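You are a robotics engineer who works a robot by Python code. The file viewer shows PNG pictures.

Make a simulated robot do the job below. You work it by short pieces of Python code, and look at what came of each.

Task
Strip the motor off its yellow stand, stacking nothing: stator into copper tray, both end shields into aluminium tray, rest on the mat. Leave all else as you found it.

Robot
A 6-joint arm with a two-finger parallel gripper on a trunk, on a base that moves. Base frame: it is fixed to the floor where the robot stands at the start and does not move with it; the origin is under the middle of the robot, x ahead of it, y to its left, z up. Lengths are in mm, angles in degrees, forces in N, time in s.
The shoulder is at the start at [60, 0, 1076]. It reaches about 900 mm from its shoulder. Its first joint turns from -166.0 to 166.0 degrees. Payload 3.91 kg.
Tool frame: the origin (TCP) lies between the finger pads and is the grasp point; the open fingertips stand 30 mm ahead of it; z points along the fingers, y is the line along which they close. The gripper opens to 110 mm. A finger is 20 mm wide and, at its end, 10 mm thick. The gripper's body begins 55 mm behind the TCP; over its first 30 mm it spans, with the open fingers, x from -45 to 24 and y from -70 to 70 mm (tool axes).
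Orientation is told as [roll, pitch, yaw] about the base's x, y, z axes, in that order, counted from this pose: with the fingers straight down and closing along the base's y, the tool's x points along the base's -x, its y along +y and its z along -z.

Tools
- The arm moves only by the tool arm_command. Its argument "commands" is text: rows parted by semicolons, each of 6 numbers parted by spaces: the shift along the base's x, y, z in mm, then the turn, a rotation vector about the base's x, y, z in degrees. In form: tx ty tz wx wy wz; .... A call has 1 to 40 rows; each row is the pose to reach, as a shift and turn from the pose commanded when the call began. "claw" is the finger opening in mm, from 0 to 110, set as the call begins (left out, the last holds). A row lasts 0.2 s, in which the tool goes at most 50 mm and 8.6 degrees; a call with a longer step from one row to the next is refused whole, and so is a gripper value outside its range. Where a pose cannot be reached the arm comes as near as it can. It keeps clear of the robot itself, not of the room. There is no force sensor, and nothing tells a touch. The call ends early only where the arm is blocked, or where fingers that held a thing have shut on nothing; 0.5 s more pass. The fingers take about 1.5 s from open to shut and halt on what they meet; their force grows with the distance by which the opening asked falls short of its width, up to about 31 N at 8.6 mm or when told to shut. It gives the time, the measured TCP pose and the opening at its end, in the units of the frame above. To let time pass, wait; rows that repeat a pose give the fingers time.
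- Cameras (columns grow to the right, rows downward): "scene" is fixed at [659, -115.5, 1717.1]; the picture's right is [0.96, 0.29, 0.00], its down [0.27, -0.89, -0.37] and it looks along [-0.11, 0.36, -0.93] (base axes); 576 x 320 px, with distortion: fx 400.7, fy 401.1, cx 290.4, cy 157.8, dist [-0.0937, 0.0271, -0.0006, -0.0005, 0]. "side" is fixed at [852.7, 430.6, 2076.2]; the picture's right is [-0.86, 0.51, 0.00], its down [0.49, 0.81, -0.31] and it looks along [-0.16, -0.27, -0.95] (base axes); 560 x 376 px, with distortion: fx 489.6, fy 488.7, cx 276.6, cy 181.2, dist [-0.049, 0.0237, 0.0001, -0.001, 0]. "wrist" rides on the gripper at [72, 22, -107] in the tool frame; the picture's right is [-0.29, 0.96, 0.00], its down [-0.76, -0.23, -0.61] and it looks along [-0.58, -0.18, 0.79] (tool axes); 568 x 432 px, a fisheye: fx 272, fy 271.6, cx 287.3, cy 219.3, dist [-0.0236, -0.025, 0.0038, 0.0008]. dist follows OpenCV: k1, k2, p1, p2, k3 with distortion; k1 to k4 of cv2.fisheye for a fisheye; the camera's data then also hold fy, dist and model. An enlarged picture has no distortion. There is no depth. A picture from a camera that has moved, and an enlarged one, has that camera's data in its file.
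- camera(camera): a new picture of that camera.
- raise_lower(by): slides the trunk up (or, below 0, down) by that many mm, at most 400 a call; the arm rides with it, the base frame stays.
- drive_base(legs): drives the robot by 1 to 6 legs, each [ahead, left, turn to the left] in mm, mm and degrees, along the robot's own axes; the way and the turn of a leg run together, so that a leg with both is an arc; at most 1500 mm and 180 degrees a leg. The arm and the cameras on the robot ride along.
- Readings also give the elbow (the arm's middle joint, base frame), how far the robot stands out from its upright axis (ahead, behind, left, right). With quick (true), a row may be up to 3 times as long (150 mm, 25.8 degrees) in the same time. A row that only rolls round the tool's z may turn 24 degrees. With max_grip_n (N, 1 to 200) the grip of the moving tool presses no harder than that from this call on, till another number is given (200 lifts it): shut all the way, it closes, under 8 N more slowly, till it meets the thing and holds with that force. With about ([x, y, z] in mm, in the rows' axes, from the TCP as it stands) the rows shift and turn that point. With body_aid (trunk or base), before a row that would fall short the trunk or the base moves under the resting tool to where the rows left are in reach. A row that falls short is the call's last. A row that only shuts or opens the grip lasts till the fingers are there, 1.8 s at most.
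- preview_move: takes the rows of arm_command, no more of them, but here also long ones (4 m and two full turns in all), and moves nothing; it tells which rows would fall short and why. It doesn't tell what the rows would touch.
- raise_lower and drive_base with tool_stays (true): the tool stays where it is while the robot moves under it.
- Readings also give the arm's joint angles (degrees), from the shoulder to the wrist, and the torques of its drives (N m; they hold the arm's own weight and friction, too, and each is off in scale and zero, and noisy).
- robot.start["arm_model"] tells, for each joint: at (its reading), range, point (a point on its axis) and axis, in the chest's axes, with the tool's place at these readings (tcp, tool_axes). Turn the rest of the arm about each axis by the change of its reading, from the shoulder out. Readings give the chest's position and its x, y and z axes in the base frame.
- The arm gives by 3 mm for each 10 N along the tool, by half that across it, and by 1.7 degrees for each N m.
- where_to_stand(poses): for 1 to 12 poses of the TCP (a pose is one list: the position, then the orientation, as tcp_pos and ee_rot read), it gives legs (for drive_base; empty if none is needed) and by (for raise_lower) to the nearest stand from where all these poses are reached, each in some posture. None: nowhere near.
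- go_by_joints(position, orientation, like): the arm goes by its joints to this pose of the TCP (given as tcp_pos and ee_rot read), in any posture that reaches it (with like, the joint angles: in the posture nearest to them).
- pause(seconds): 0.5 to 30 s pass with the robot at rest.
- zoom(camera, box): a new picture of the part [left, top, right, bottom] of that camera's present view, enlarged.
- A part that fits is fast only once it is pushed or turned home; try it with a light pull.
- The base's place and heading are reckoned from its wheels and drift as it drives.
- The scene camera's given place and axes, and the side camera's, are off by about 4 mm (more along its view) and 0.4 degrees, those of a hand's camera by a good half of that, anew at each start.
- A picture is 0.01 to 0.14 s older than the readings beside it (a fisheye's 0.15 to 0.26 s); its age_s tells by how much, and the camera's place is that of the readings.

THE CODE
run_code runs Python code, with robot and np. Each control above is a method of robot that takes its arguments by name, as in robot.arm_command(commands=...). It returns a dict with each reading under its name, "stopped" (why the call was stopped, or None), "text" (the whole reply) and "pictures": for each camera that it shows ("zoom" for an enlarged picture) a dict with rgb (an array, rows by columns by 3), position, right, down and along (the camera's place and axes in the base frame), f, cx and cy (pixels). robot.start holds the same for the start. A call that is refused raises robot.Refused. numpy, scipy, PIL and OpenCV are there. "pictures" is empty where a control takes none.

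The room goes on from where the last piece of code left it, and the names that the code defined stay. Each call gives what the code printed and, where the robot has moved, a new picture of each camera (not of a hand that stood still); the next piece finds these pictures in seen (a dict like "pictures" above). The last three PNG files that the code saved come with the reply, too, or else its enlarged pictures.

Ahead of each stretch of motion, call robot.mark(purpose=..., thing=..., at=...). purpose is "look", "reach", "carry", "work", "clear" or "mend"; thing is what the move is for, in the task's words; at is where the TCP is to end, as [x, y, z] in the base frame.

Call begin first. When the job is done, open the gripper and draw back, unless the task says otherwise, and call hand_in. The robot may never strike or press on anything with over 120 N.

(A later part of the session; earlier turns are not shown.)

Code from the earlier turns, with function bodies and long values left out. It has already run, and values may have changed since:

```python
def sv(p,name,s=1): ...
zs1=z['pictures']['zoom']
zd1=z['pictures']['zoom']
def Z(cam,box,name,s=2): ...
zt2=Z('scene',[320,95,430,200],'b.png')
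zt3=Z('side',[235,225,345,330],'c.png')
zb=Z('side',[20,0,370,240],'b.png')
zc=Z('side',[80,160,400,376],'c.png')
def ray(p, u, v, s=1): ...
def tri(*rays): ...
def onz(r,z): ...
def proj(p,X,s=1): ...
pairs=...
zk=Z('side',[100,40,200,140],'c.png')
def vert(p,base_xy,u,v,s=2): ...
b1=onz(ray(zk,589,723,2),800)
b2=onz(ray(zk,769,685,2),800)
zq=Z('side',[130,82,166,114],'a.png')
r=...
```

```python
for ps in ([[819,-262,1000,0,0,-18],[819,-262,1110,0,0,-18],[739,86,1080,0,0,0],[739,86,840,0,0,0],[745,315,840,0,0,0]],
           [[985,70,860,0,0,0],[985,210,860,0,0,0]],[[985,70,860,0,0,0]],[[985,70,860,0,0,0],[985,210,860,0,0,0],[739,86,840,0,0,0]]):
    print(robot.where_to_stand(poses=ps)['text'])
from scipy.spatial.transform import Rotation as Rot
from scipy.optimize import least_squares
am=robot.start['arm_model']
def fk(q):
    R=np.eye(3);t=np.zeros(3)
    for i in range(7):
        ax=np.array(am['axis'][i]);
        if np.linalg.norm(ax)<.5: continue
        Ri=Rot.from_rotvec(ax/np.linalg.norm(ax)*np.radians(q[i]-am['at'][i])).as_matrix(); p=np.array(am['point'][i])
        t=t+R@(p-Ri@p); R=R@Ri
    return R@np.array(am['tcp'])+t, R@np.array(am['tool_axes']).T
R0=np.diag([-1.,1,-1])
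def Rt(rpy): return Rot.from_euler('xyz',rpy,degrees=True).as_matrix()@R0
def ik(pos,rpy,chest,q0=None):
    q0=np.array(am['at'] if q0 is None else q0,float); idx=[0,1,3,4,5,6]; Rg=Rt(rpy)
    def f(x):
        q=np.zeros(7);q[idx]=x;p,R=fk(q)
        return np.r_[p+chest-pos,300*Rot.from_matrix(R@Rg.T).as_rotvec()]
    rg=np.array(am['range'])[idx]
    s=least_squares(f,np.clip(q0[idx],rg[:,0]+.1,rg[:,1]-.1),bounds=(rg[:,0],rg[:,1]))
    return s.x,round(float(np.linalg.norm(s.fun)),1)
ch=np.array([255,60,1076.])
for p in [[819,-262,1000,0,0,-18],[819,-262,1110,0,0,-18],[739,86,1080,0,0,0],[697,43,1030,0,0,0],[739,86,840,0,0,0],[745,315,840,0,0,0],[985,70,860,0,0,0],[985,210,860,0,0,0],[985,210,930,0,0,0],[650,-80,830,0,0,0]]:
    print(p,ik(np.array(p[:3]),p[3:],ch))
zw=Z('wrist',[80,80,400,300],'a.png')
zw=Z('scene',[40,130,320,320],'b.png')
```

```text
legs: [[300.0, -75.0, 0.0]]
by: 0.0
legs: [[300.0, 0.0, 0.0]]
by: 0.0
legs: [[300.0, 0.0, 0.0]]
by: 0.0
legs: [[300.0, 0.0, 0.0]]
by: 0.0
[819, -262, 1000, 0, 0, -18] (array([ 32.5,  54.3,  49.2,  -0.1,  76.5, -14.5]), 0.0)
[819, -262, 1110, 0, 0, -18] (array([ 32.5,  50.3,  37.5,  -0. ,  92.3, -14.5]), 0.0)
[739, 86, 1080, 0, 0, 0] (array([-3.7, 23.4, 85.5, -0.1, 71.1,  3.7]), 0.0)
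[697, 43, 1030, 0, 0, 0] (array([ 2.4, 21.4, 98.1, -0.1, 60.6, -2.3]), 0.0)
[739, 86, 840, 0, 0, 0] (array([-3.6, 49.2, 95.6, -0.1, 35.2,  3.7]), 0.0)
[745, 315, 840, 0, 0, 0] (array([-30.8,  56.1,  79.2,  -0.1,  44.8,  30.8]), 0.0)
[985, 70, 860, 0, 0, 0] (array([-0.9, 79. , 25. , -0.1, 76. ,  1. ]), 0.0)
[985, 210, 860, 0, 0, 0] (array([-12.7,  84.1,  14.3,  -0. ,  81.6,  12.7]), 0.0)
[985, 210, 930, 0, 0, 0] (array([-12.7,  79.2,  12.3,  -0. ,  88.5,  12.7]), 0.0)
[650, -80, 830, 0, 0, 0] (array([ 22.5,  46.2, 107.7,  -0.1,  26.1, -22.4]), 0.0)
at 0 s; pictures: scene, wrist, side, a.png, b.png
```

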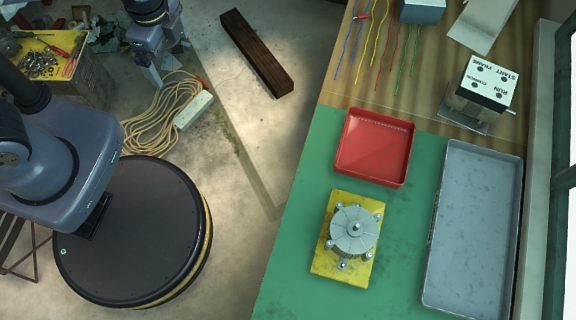

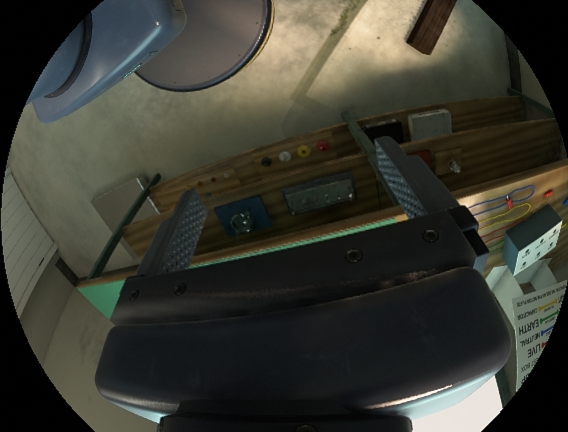

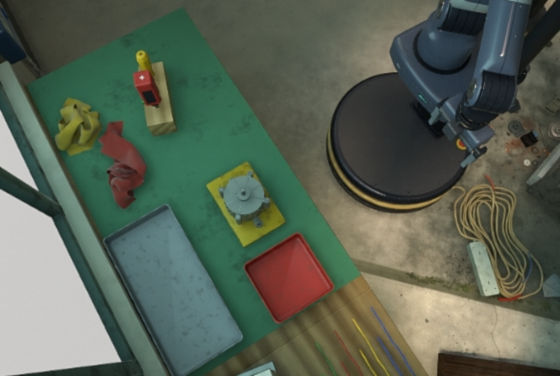

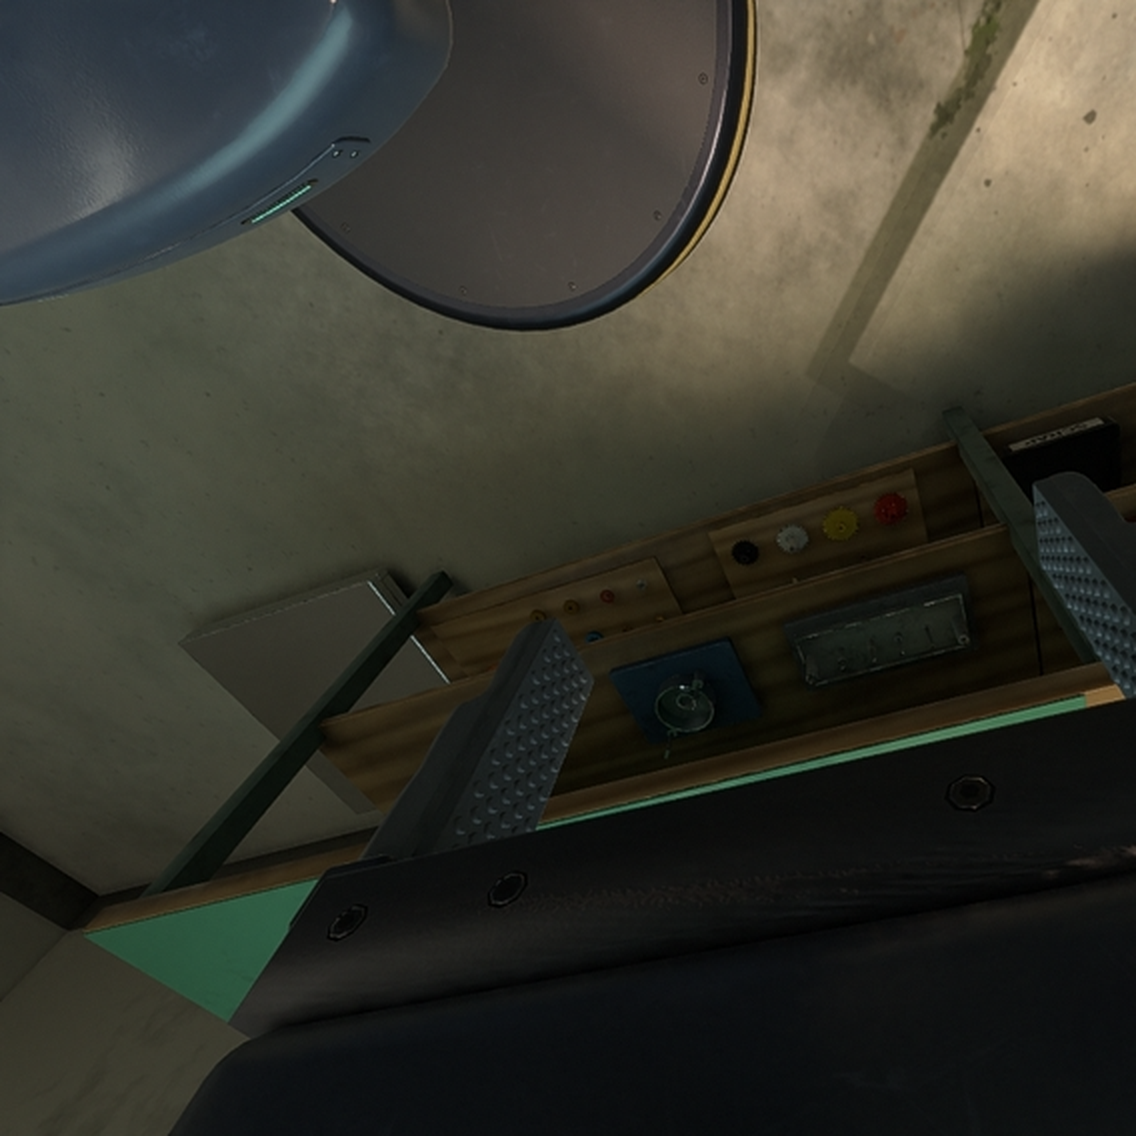

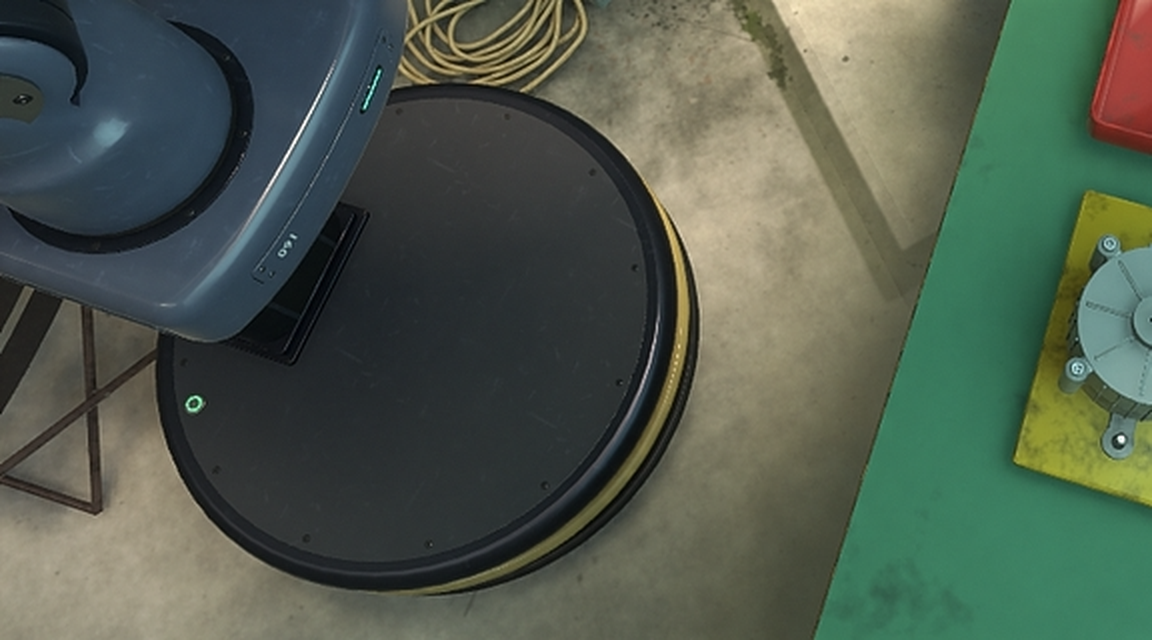

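```python
zs_=zw
zw=Z('wrist',[80,80,400,300],'a.png')
print(onz(ray(zw,440,573,2),0),onz(ray(zw,950,410,2),0))
for q in [(700,515),(700,612),(700,775),(700,790)]:
    o,d=ray(zw,*q,2); print([ (o+d*(x-o[0])/d[0]) for x in (580,620,660)])
# chest front
for q in [(380,120),(250,335),(405,20)]: print(onz(ray(zs_,*q,2),900),onz(ray(zs_,*q,2),800))
for q in [(700,330),(690,330)]: print(onz(ray(zs_,*q,2),50),onz(ray(zs_,*q,2),200))
import os; os.remove('a.png')
```

```text
[ 610.1 -559.6    0. ] [596.6 436.9   0. ]
[array([580. ,  18.6, 190.2]), array([620. , -11.7,  75.8]), array([660. , -42.1, -38.6])]
[array([580. ,  57.9, 505. ]), array([620. ,  32. , 426.5]), array([660. ,   6.2, 347.9])]
[array([580. ,  93.2, 788.3]), array([620. ,  71.4, 741.9]), array([660. ,  49.6, 695.5])]
[array([580. ,  95.5, 806.2]), array([620. ,  73.9, 761.9]), array([660. ,  52.3, 717.6])]
[200.2  66.4 900. ] [144.   88.6 800. ]
[186.6 -90.1 900. ] [128.8 -87.  800. ]
[183.5 139.2 900. ] [125.3 170.4 800. ]
[250.3 112.   50. ] [287.1  91.5 200. ]
[237.9 108.2  50. ] [275.8  88.1 200. ]
at 0 s; pictures: 026_zoom.png
```

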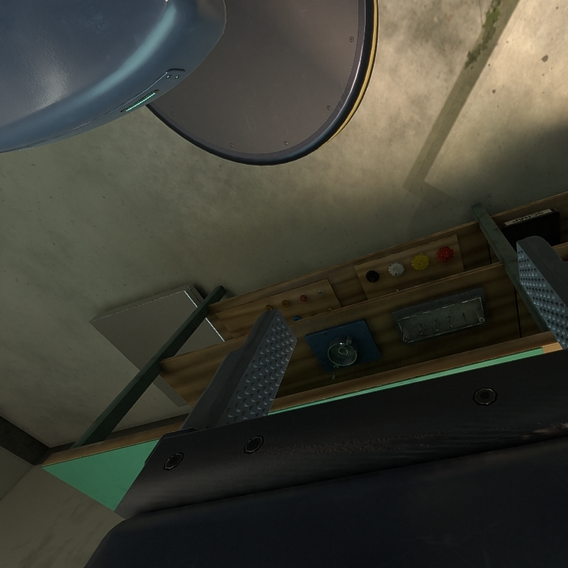

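```python
pts=[onz(ray(zs_,*q,2),10) for q in [(586,30),(560,70),(525,92),(420,80)]]
print(pts)
d=min(np.linalg.norm(p[:2]-np.array([262,55])*t) for p in pts[:2] for t in np.linspace(0,1,20)); print(d)
sp=robot.start['pictures']['side']
zf=Z('side',[400,140,560,320],'a.png')
```

```text
[array([-75.7, 478.7,  10. ]), array([-86.7, 409.4,  10. ]), array([-120.9,  363.4,   10. ]), array([-272.2,  336.7,   10. ])]
418.46068174429274
at 0 s; pictures: a.png
```

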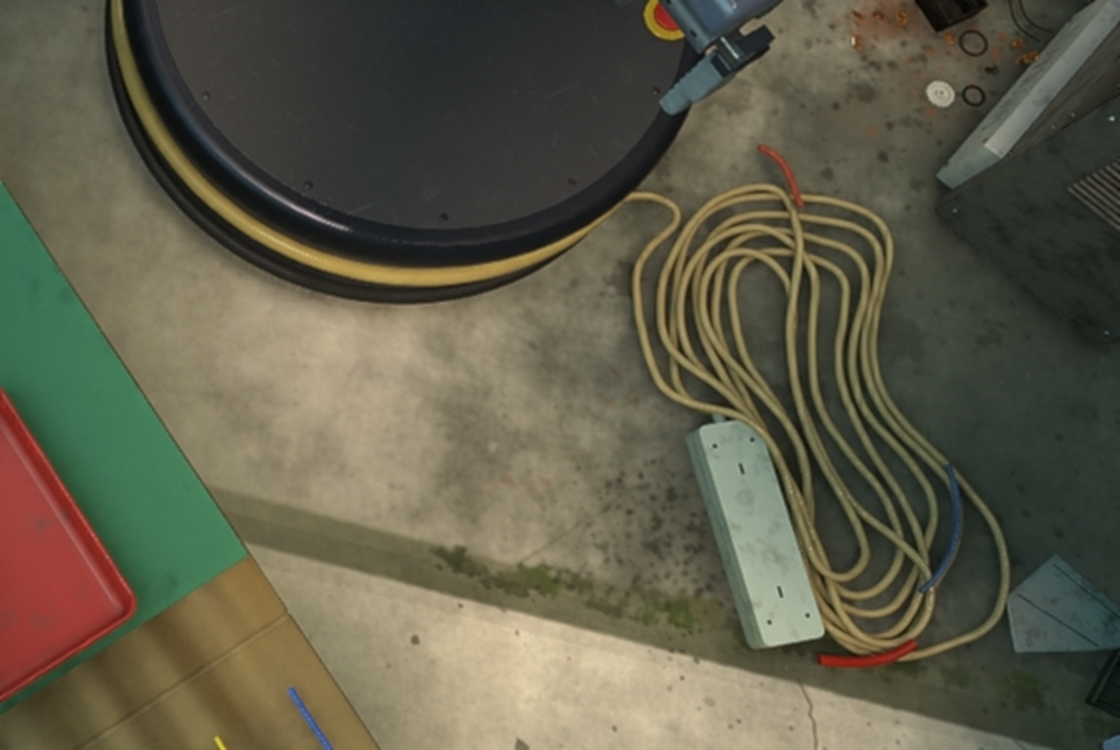

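```python
robot.mark(purpose='reach',thing='screwdriver',at=[562,320,1088])
r=robot.drive_base(legs=[[262,58,0]]); print(r['text'])
```

```text
time: 2.1
tcp_pos: [556.8, 319.5, 1088.3]
ee_rot: [-0.1, -0.1, -0.3]
grip_width: 110.0
joint angles: [-47.6, 12.5, 0.0, 97.6, 0.0, 69.9, 47.6]
joint torques: [-0.53, -8.01, -0.62, -7.46, 0.08, -0.18, 0.27]
elbow: [350.0, 93.6, 1434.7]
trunk travel left (down, up): [-516.0, 74.0]
robot x, y, heading: [256.3, 59.2, -0.4]
stands out: [354.0, 296.0, 333.0, 296.0]
chest position: [257.6, 59.9, 1076.3]
chest axes: [[1.0, -0.0037, -0.0002], [0.0037, 1.0, -0.001], [0.0002, 0.001, 1.0]]
at 2 s; pictures: scene, wrist, side
```

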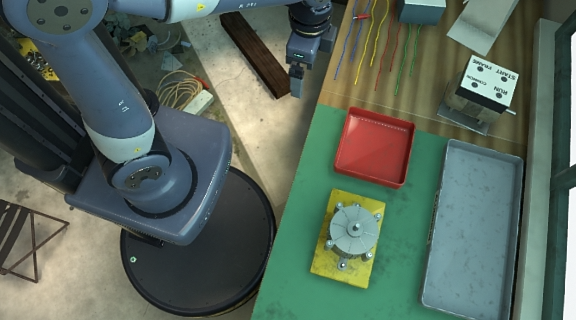

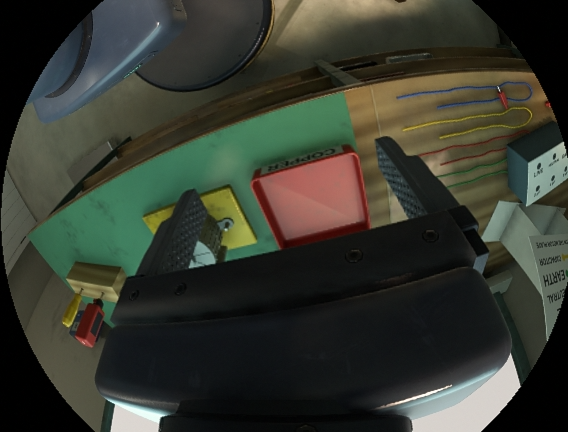

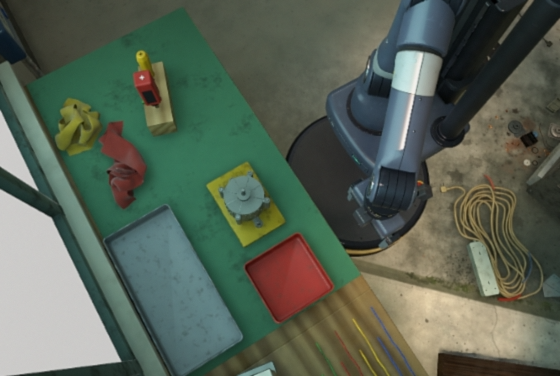

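```python
last=r
w0t=Z('wrist',[52,275,128,351],'a.png')
w0r=Z('wrist',[240,125,380,265],'b.png')
w0m=Z('wrist',[170,180,265,275],'c.png')
np.set_printoptions(precision=4,suppress=True)
print({k:(v if k!='rgb' else v.shape) for k,v in w0t.items()})
print({k:(v if k!='rgb' else v.shape) for k,v in seen['wrist'].items()})
w0=seen['wrist']
np.set_printoptions(precision=1,suppress=True)
```

```text
{'position': array([ 485.5,  340.8, 1195.7]), 'right': array([ 0.2945,  0.9556, -0.0015]), 'down': array([ 0.7589, -0.2329,  0.6081]), 'along': array([ 0.5808, -0.1803, -0.7938]), 'f': 701.0, 'cx': 1049.0, 'cy': -94.5, 'age_s': 0.188, 'rgb': (568, 568, 3)}
{'position': array([ 485.5,  340.8, 1195.7]), 'right': array([ 0.2945,  0.9556, -0.0015]), 'down': array([ 0.7589, -0.2329,  0.6081]), 'along': array([ 0.5808, -0.1803, -0.7938]), 'f': 272.0, 'cx': 287.3, 'cy': 219.3, 'fy': 271.6, 'dist': array([-0.0236, -0.025 ,  0.0038,  0.0008]), 'model': 'fisheye', 'age_s': 0.188, 'rgb': (432, 568, 3)}
at 2 s; pictures: a.png, b.png, c.png
```

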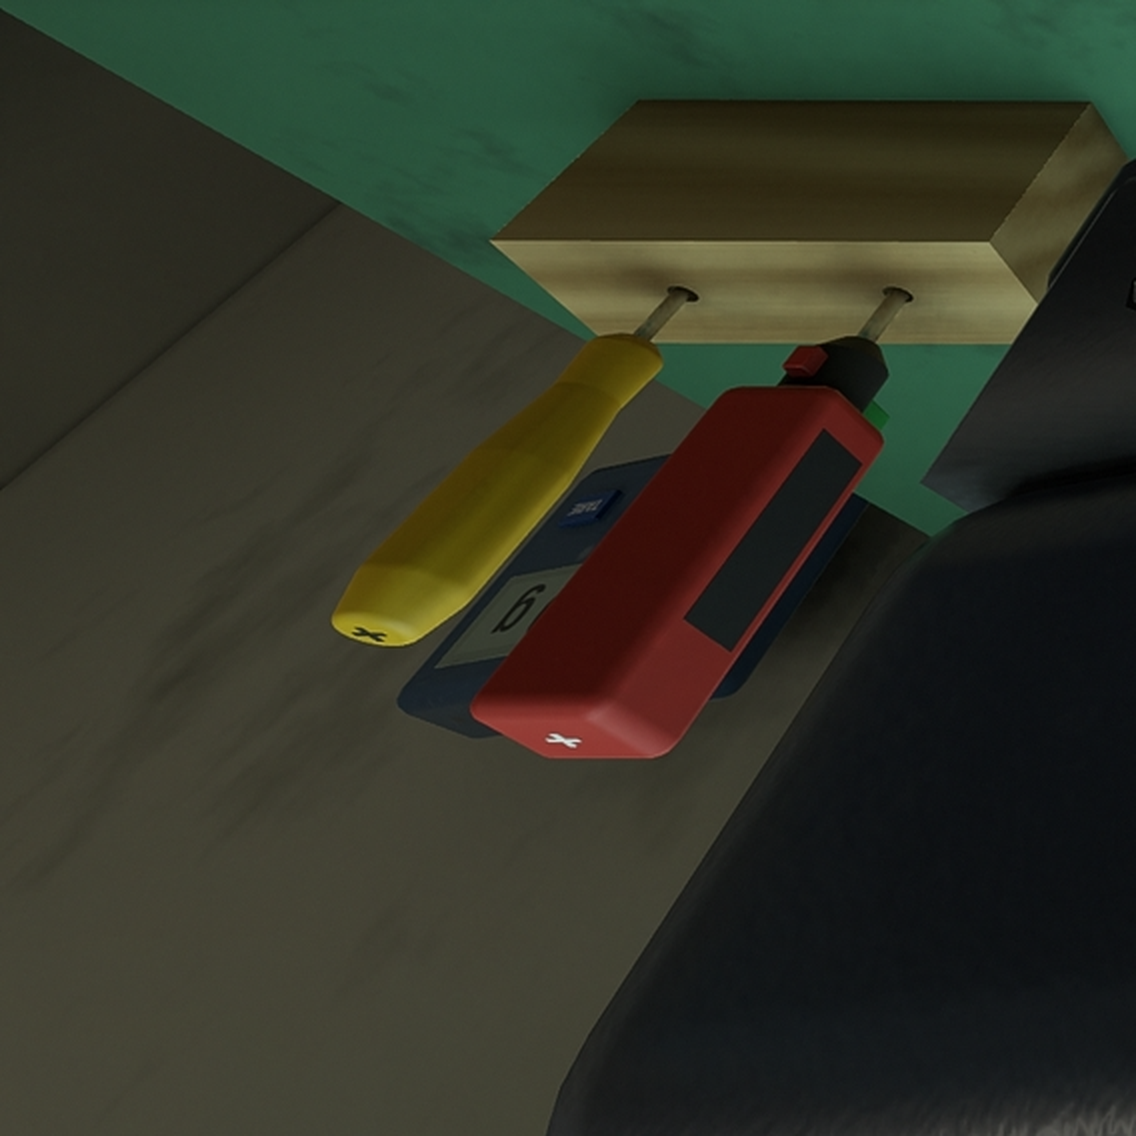

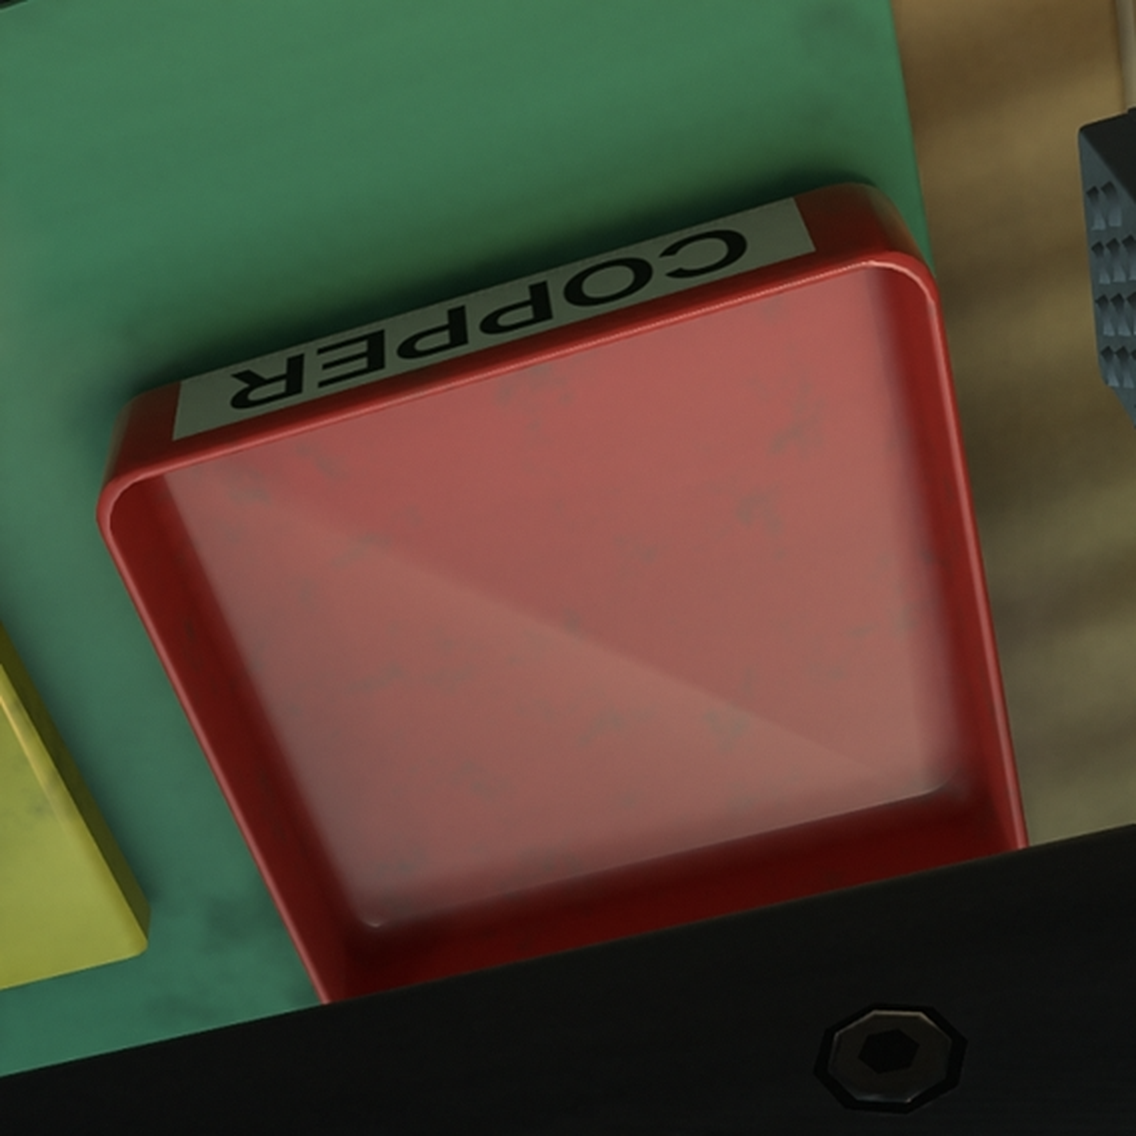

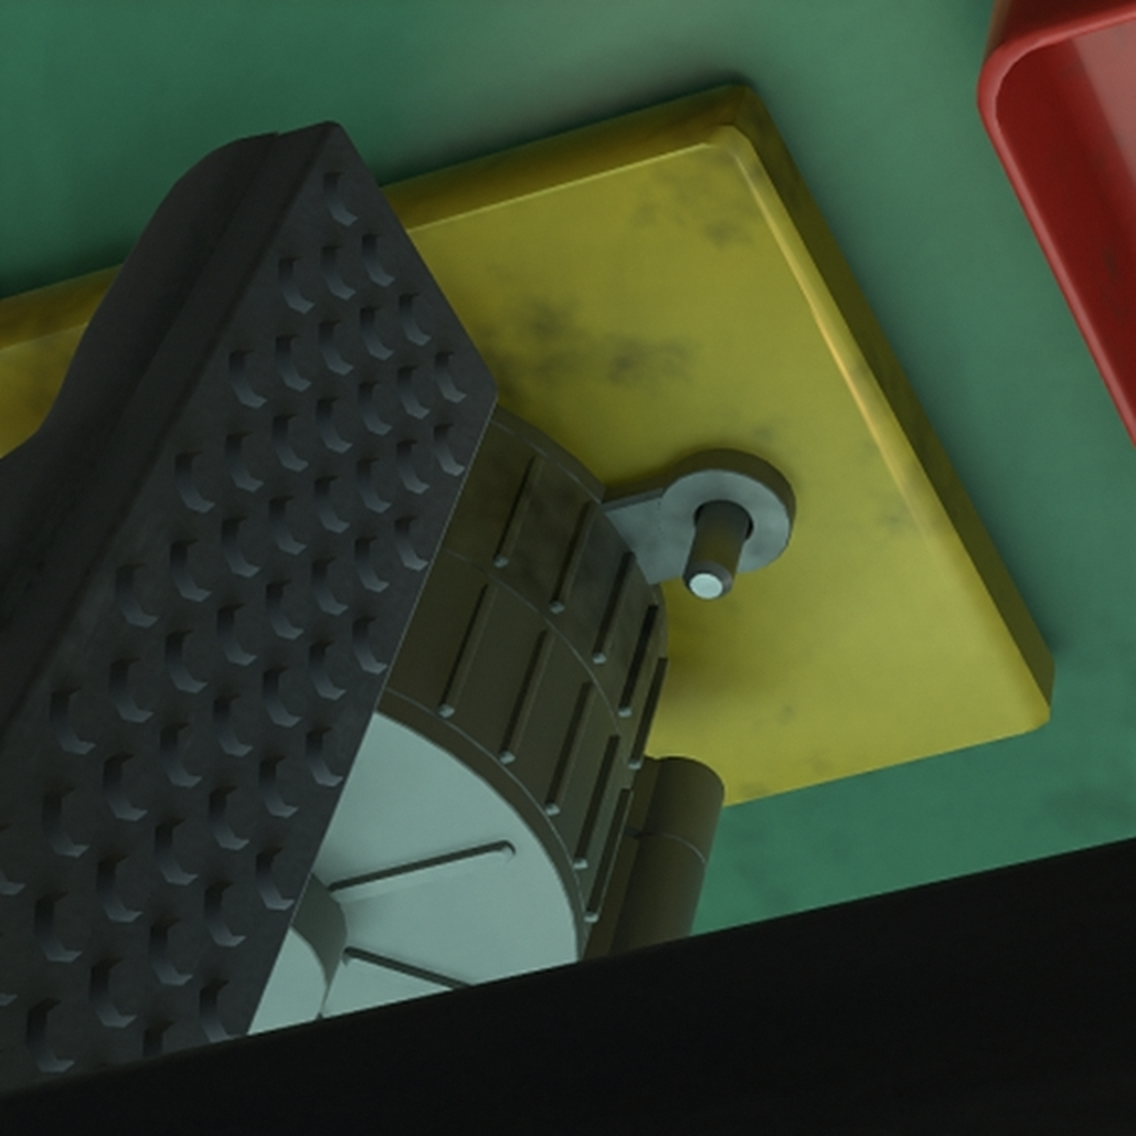

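```python
for nm,a,b in [('red top',(563,741),(501,283)),('yel top',(369,634),(491,107)),('red hole',(897,295),(616,501)),('blk1',(492,241),(654,165)),('blk2',(989,242),(733,610)),('blk2b',(1089,103),(769,685)),
   ('pad tl',(685,620),(573,377)),('pad tr',(730,651),(498,392)),('pad bl',(824,429),(618,467)),('pad br',(862,463),(545,480))]:
    print(nm,tri(ray(w0t,*a,2),ray(zk,*b,2)))
print('redbtn',tri(ray(w0t,797,360,2),ray(zq,868,390,2)),'green',tri(ray(w0t,889,417,2),ray(zq,442,523,2)))
print('pin',tri(ray(w0m,706,585,2),ray(zd1,646,529,2)),tri(ray(w0m,706,585,2),ray(zs1,613,138,2)))

from scipy.spatial.transform import Slerp
CMD={'p':np.array(last['tcp_pos'],float),'R':Rot.from_euler('xyz',last['ee_rot'],degrees=True)}
def build(wps,v=42,w=7.5,blend=40,ease=True,roll_only=False):
    # wps: list of (pos, rpy or None); returns list of (p,R) rows
    P=[CMD['p']];Rs=[CMD['R']]
    for p,o in wps:
        P.append(np.array(p,float)); Rs.append(Rs[-1] if o is None else (o if isinstance(o,Rot) else Rot.from_euler('xyz',o,degrees=True)))
    n=len(P)-1; sl=Slerp(np.arange(n+1),Rot.concatenate(Rs))
    L=[max(np.linalg.norm(P[i+1]-P[i]),1e-6) for i in range(n)]
    def lin(t):
        i=min(int(t),n-1); return P[i]+(P[i+1]-P[i])*(t-i)
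    def pos(t):
        k=int(round(t))
        if 0<k<n:
            b=min(blend,L[k-1]/2,L[k]/2); a0=k-b/L[k-1]; a1=k+b/L[k]
            if a0<t<a1:
                u=0.5*(t-a0)/(k-a0) if t<k else 0.5+0.5*(t-k)/(a1-k)
                return (1-u)**2*lin(a0)+2*u*(1-u)*P[k]+u*u*lin(a1)
        return lin(t)
    ts=np.linspace(0,n,200*n+1); X=np.array([pos(t) for t in ts]); RR=sl(ts)
    vv=np.array([ (v[min(int(t),n-1)] if hasattr(v,'__len__') else v) for t in (ts[1:]+ts[:-1])/2])
    dc=np.maximum(np.linalg.norm(np.diff(X,axis=0),axis=1)/vv,np.degrees((RR[1:]*RR[:-1].inv()).magnitude())/w)+1e-9
    c=np.r_[0,np.cumsum(dc)]; T=c[-1]
    N=1
    while True:
        wt=np.ones(N)
        if ease and N>=3: wt[0]=.55; wt[-1]=.45
        if wt.sum()>=T-1e-6: break
        N+=1
    tt=np.interp(np.cumsum(wt)/wt.sum()*T,c,ts); tt[-1]=n
    return [(pos(t),sl(t)) for t in tt]
def rows_txt(rows):
    return '; '.join(' '.join('%.3f'%x for x in np.r_[p-CMD['p'],np.degrees((R*CMD['R'].inv()).as_rotvec())]) for p,R in rows)
LOG=[]
def run(rows,**kw):
    global last
    r=robot.arm_command(commands=rows_txt(rows),**kw); last=r
    CMD['p'],CMD['R']=np.array(rows[-1][0]),rows[-1][1]
    LOG.append((CMD['p'].copy(),CMD['R'],r['tcp_pos'],r['ee_rot'],r['joint angles'],r['joint torques'],r['chest position']))
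    print('t',r['time'],'cmd',CMD['p'],CMD['R'].as_euler('xyz',degrees=True),'got',r['tcp_pos'],r['ee_rot'],'grip',r['grip_width'],'stopped',r['stopped'],'\n  q',r['joint angles'],'tau',r['joint torques'],'chest',r['chest position'])
    if r['stopped']: print(r['text'])
    return r
def go(wps,v=42,w=7.5,blend=40,**kw): return run(build(wps,v,w,blend),**kw)
def grip(claw,n=1,**kw): return run([(CMD['p'],CMD['R'])]*n,claw=claw,**kw)
def prev(wps,**k): print(robot.preview_move(commands=rows_txt(build(wps,**k)))['text'])
prev([([715,90,1060],[0,0,-8]),([750,-225,1085],[0,0,-18]),([819,-262,1085],None),([819,-262,990],None)])
```

```text
red top (array([ 819.5, -263.8, 1025.1]), [0.7109028118167935, 0.710902811816658])
yel top (array([ 791.2, -347.1,  995.1]), [0.9066412341658666, 0.9066412341661093])
red hole (array([ 817.8, -264.1,  868.1]), [1.5380217784971326, 1.5380217784968102])
blk1 (array([ 742. , -382.3,  869.8]), [1.0213706958466315, 1.021370695846447])
blk2 (array([ 800.7, -203.1,  867.5]), [1.8004656598546718, 1.800465659854852])
blk2b (array([ 800.4, -204.2,  798.1]), [1.8573992499766159, 1.857399249976343])
pad tl (array([ 813.6, -239.2,  994.9]), [0.6643741307733458, 0.6643741307734835])
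pad tr (array([ 837.6, -247.6,  994.1]), [0.7371993745148174, 0.7371993745147425])
pad bl (array([ 813.1, -239.6,  930.5]), [1.301157747185388, 1.301157747185327])
pad br (array([ 837.6, -248.7,  929.4]), [1.001064645804688, 1.0010646458046746])
redbtn (array([ 798.8, -256.3,  908.8]), [1.7770307283378792, 1.7770307283378401]) green (array([ 848.6, -269.9,  902. ]), [1.361777712739095, 1.3617777127391169])
pin (array([740.7, 151. , 834.6]), [2.0216658763779103, 2.021665876377876]) (array([734.7, 153.6, 843.1]), [0.4037524156819596, 0.4037524156818914])
every row is in reach
at 2 s; pictures: scene, wrist, side
```

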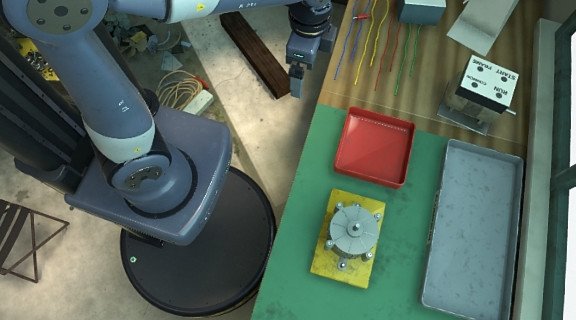

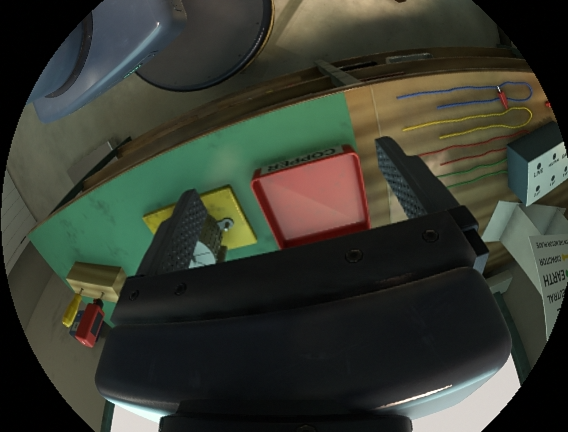

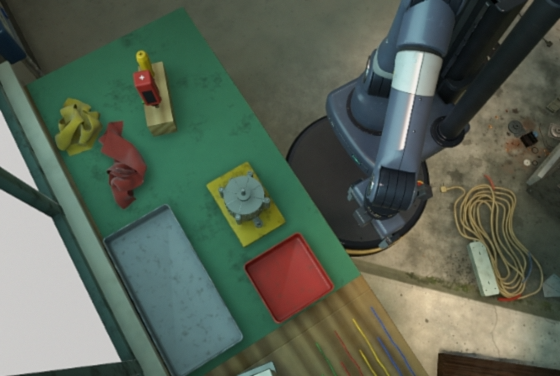

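```python
robot.mark(purpose='reach',thing='screwdriver',at=[705,80,1070])
go([([705,80,1070],[0,0,-9])])
w1=Z('wrist',[225,130,375,280],'a.png')
w1t=Z('wrist',[40,200,180,340],'b.png')
```

```text
t 4.2 cmd [ 705.   80. 1070.] [ 0.  0. -9.] got [705.3, 80.7, 1071.1] [0.1, 0.0, -9.0] grip 110.0 stopped None 
  q [-3.3, 18.8, 0.0, 93.4, 0.1, 67.7, 12.0] tau [-1.04, -10.46, -0.46, -7.02, -0.06, -0.24, 0.27] chest [257.9, 59.4, 1076.3]
at 4 s; pictures: scene, wrist, side, a.png, b.png
```

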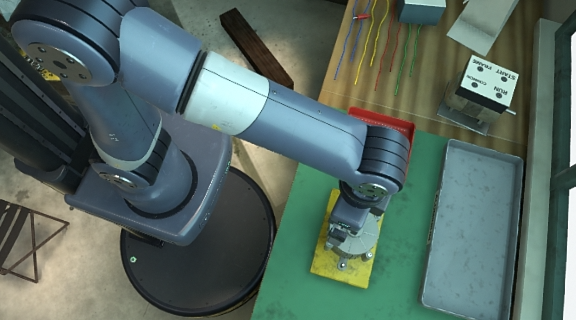

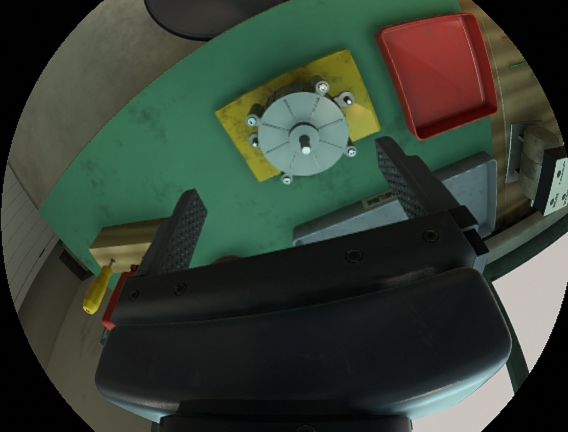

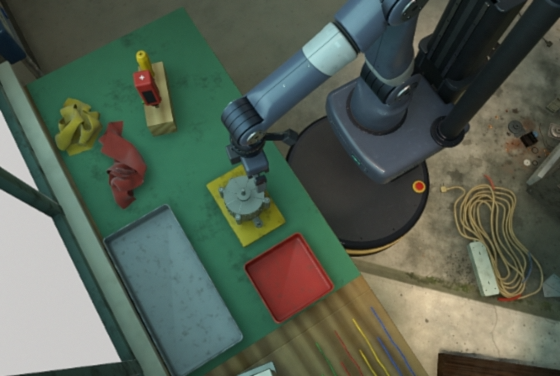

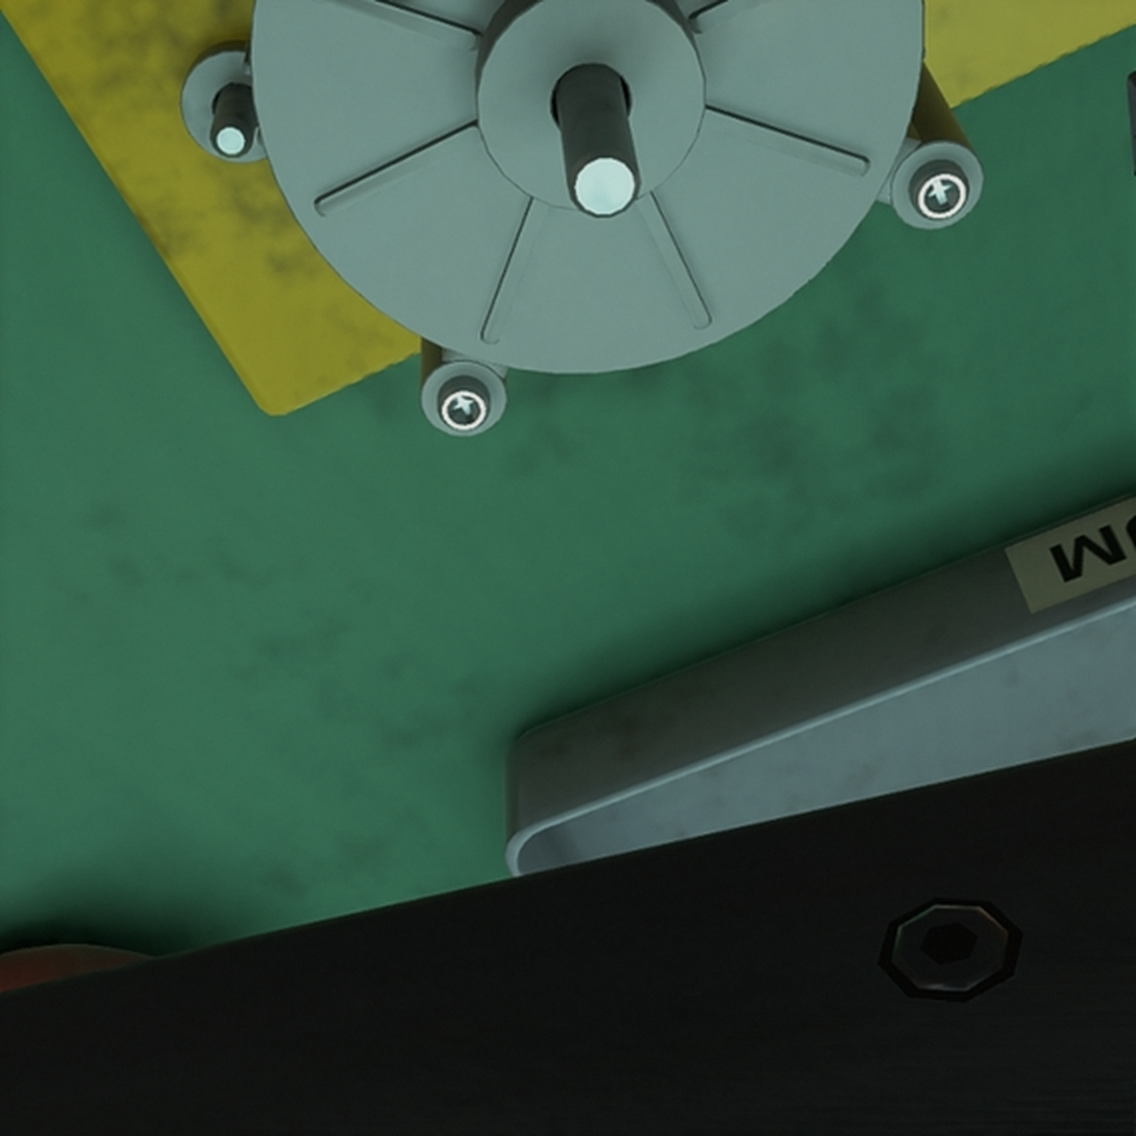

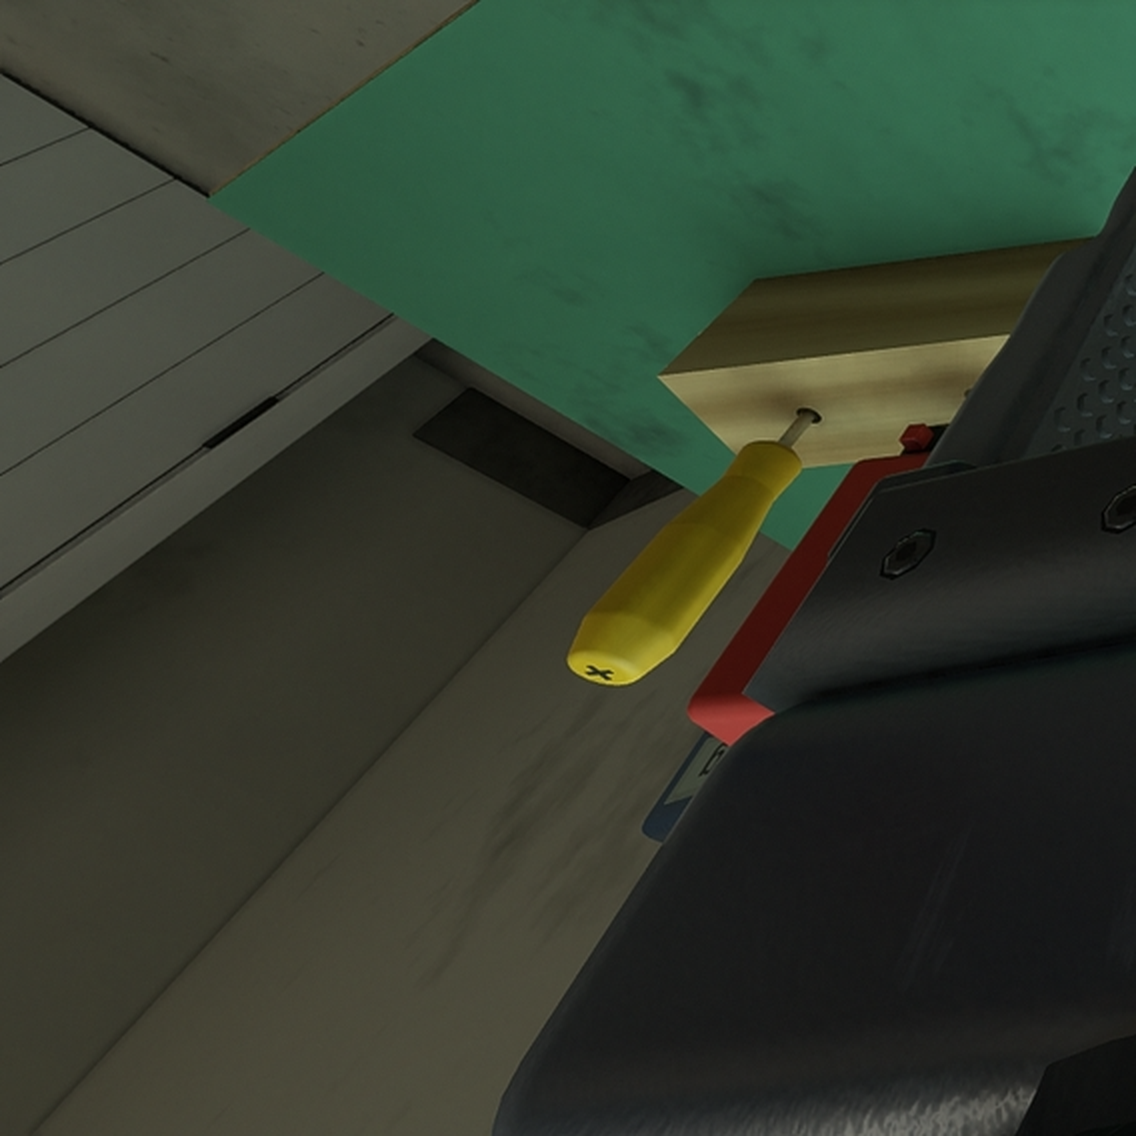

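```python
w1=Z('wrist',[242,72,364,194],'a.png')
w1r=Z('wrist',[370,5,505,140],'b.png')
s1g=Z('side',[215,130,285,195],'c.png')
pose1=(last['tcp_pos'],last['ee_rot'])
```

```text
at 4 s; pictures: a.png, b.png, c.png
```

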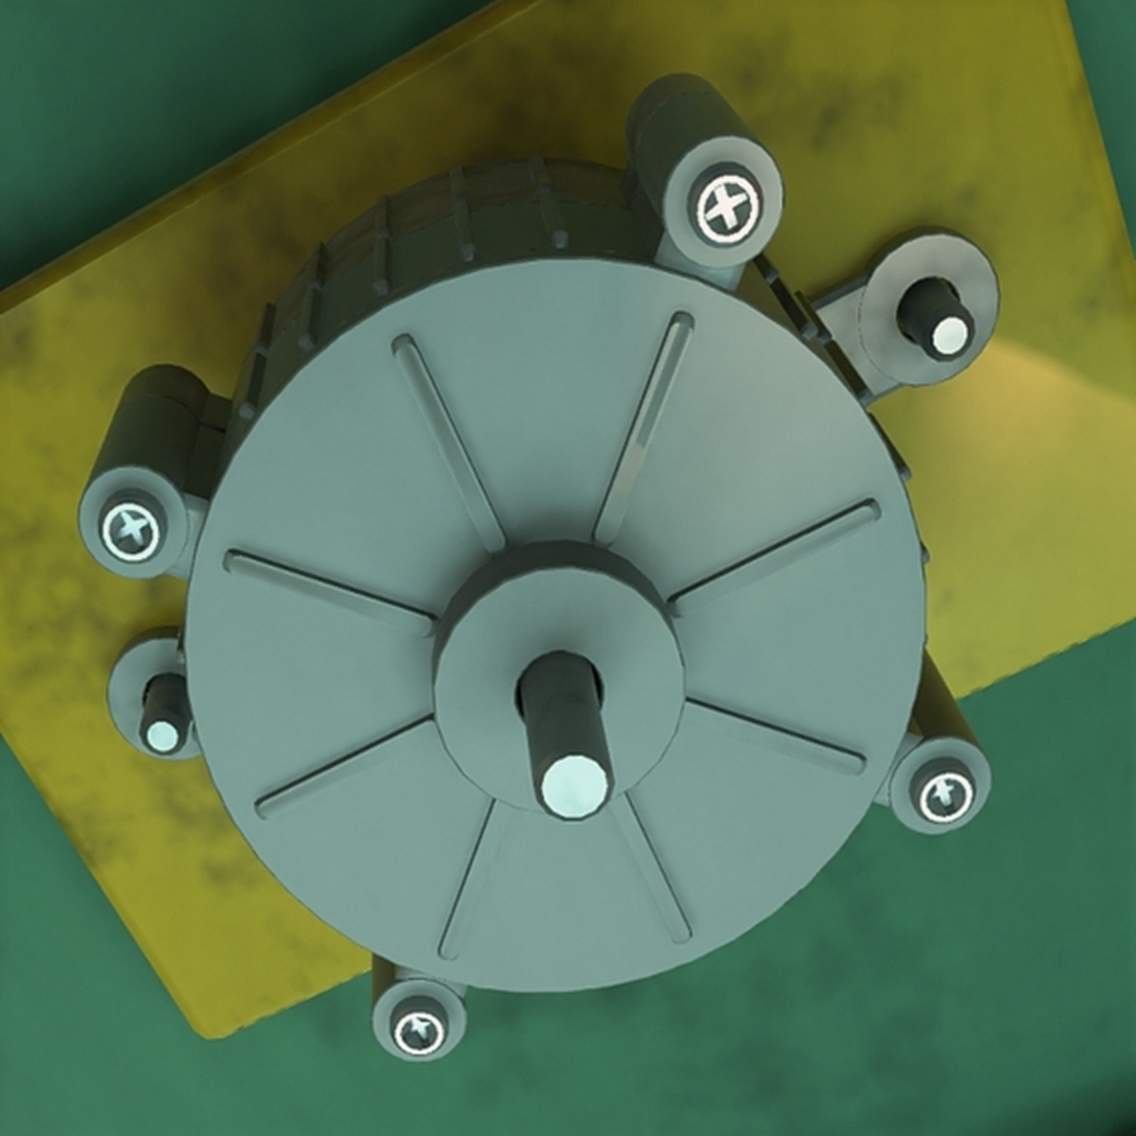

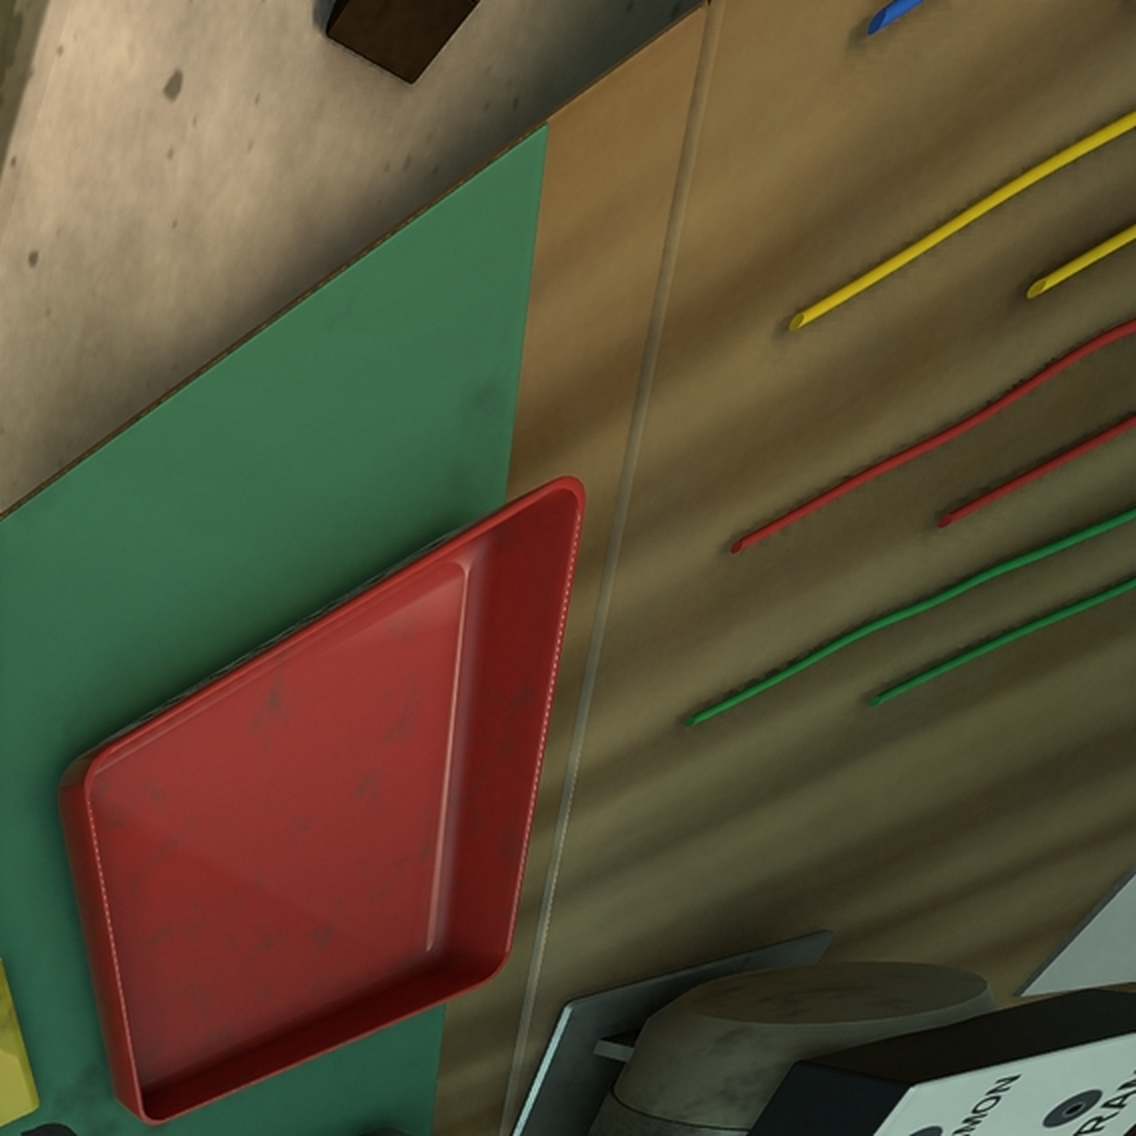

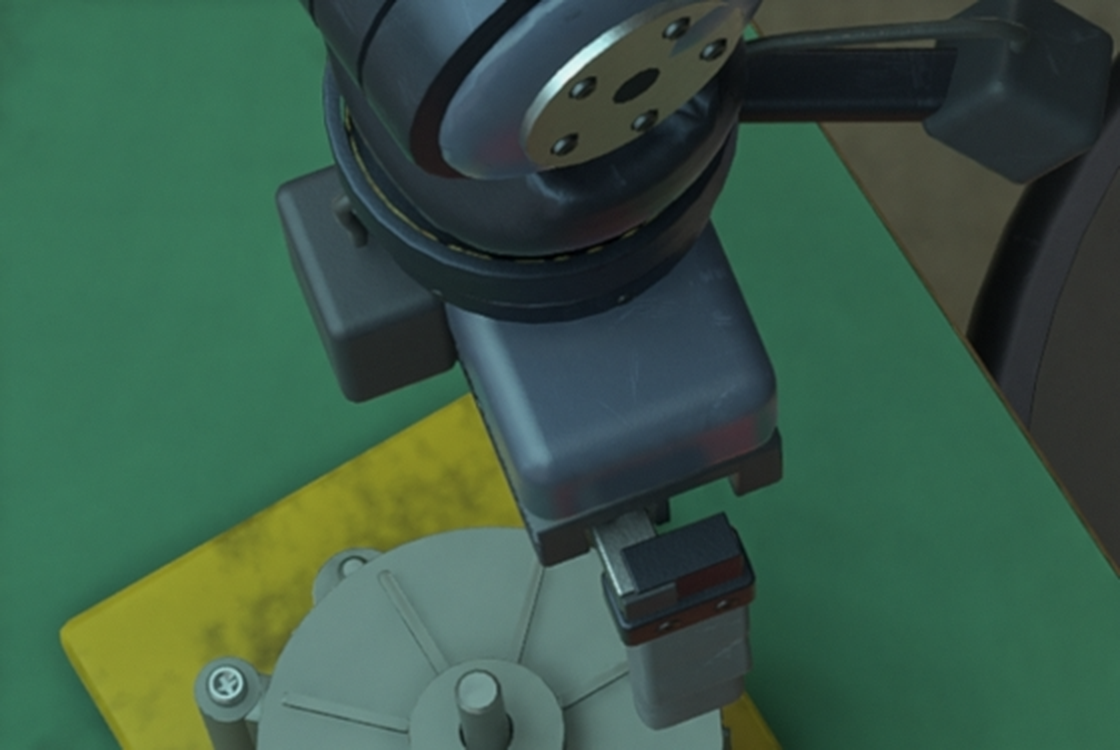

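```python
W1={'sA':(727.5,209.5),'sB':(945.5,796.5),'sC':(419.5,1032),'sD':(130.5,532),'shaft':(575,786),'pin+':(950,335),'pin-':(161,736)}
for k,q in W1.items(): print(k,onz(ray(w1,*q,2),{'shaft':931,'pin+':837,'pin-':837}.get(k,890)))
robot.mark(purpose='reach',thing='screwdriver',at=[785,-245,1078])
go([([785,-245,1078],[0,0,-18])],claw=76)
pose2=(last['tcp_pos'],last['ee_rot'])
w2=Z('wrist',[190,90,360,260],'a.png')
```

```text
sA [696.5 126.7 890. ]
sB [780.9 127.8 890. ]
sC [782.3  43.1 890. ]
sD [697.7  41.6 890. ]
shaft [739.1  85.3 931. ]
pin+ [737.7 153.  837. ]
pin- [739.7  15.9 837. ]
t 7.1 cmd [ 785. -245. 1078.] [  0.   0. -18.] got [783.7, -246.5, 1079.2] [-0.1, 0.0, -18.0] grip 76.1 stopped None 
  q [32.9, 43.5, 0.0, 54.3, -0.1, 82.2, -15.2] tau [-1.0, -18.24, -0.66, -7.61, 0.07, -0.25, 0.28] chest [256.6, 57.4, 1076.3]
at 7 s; pictures: scene, wrist, side, a.png
```

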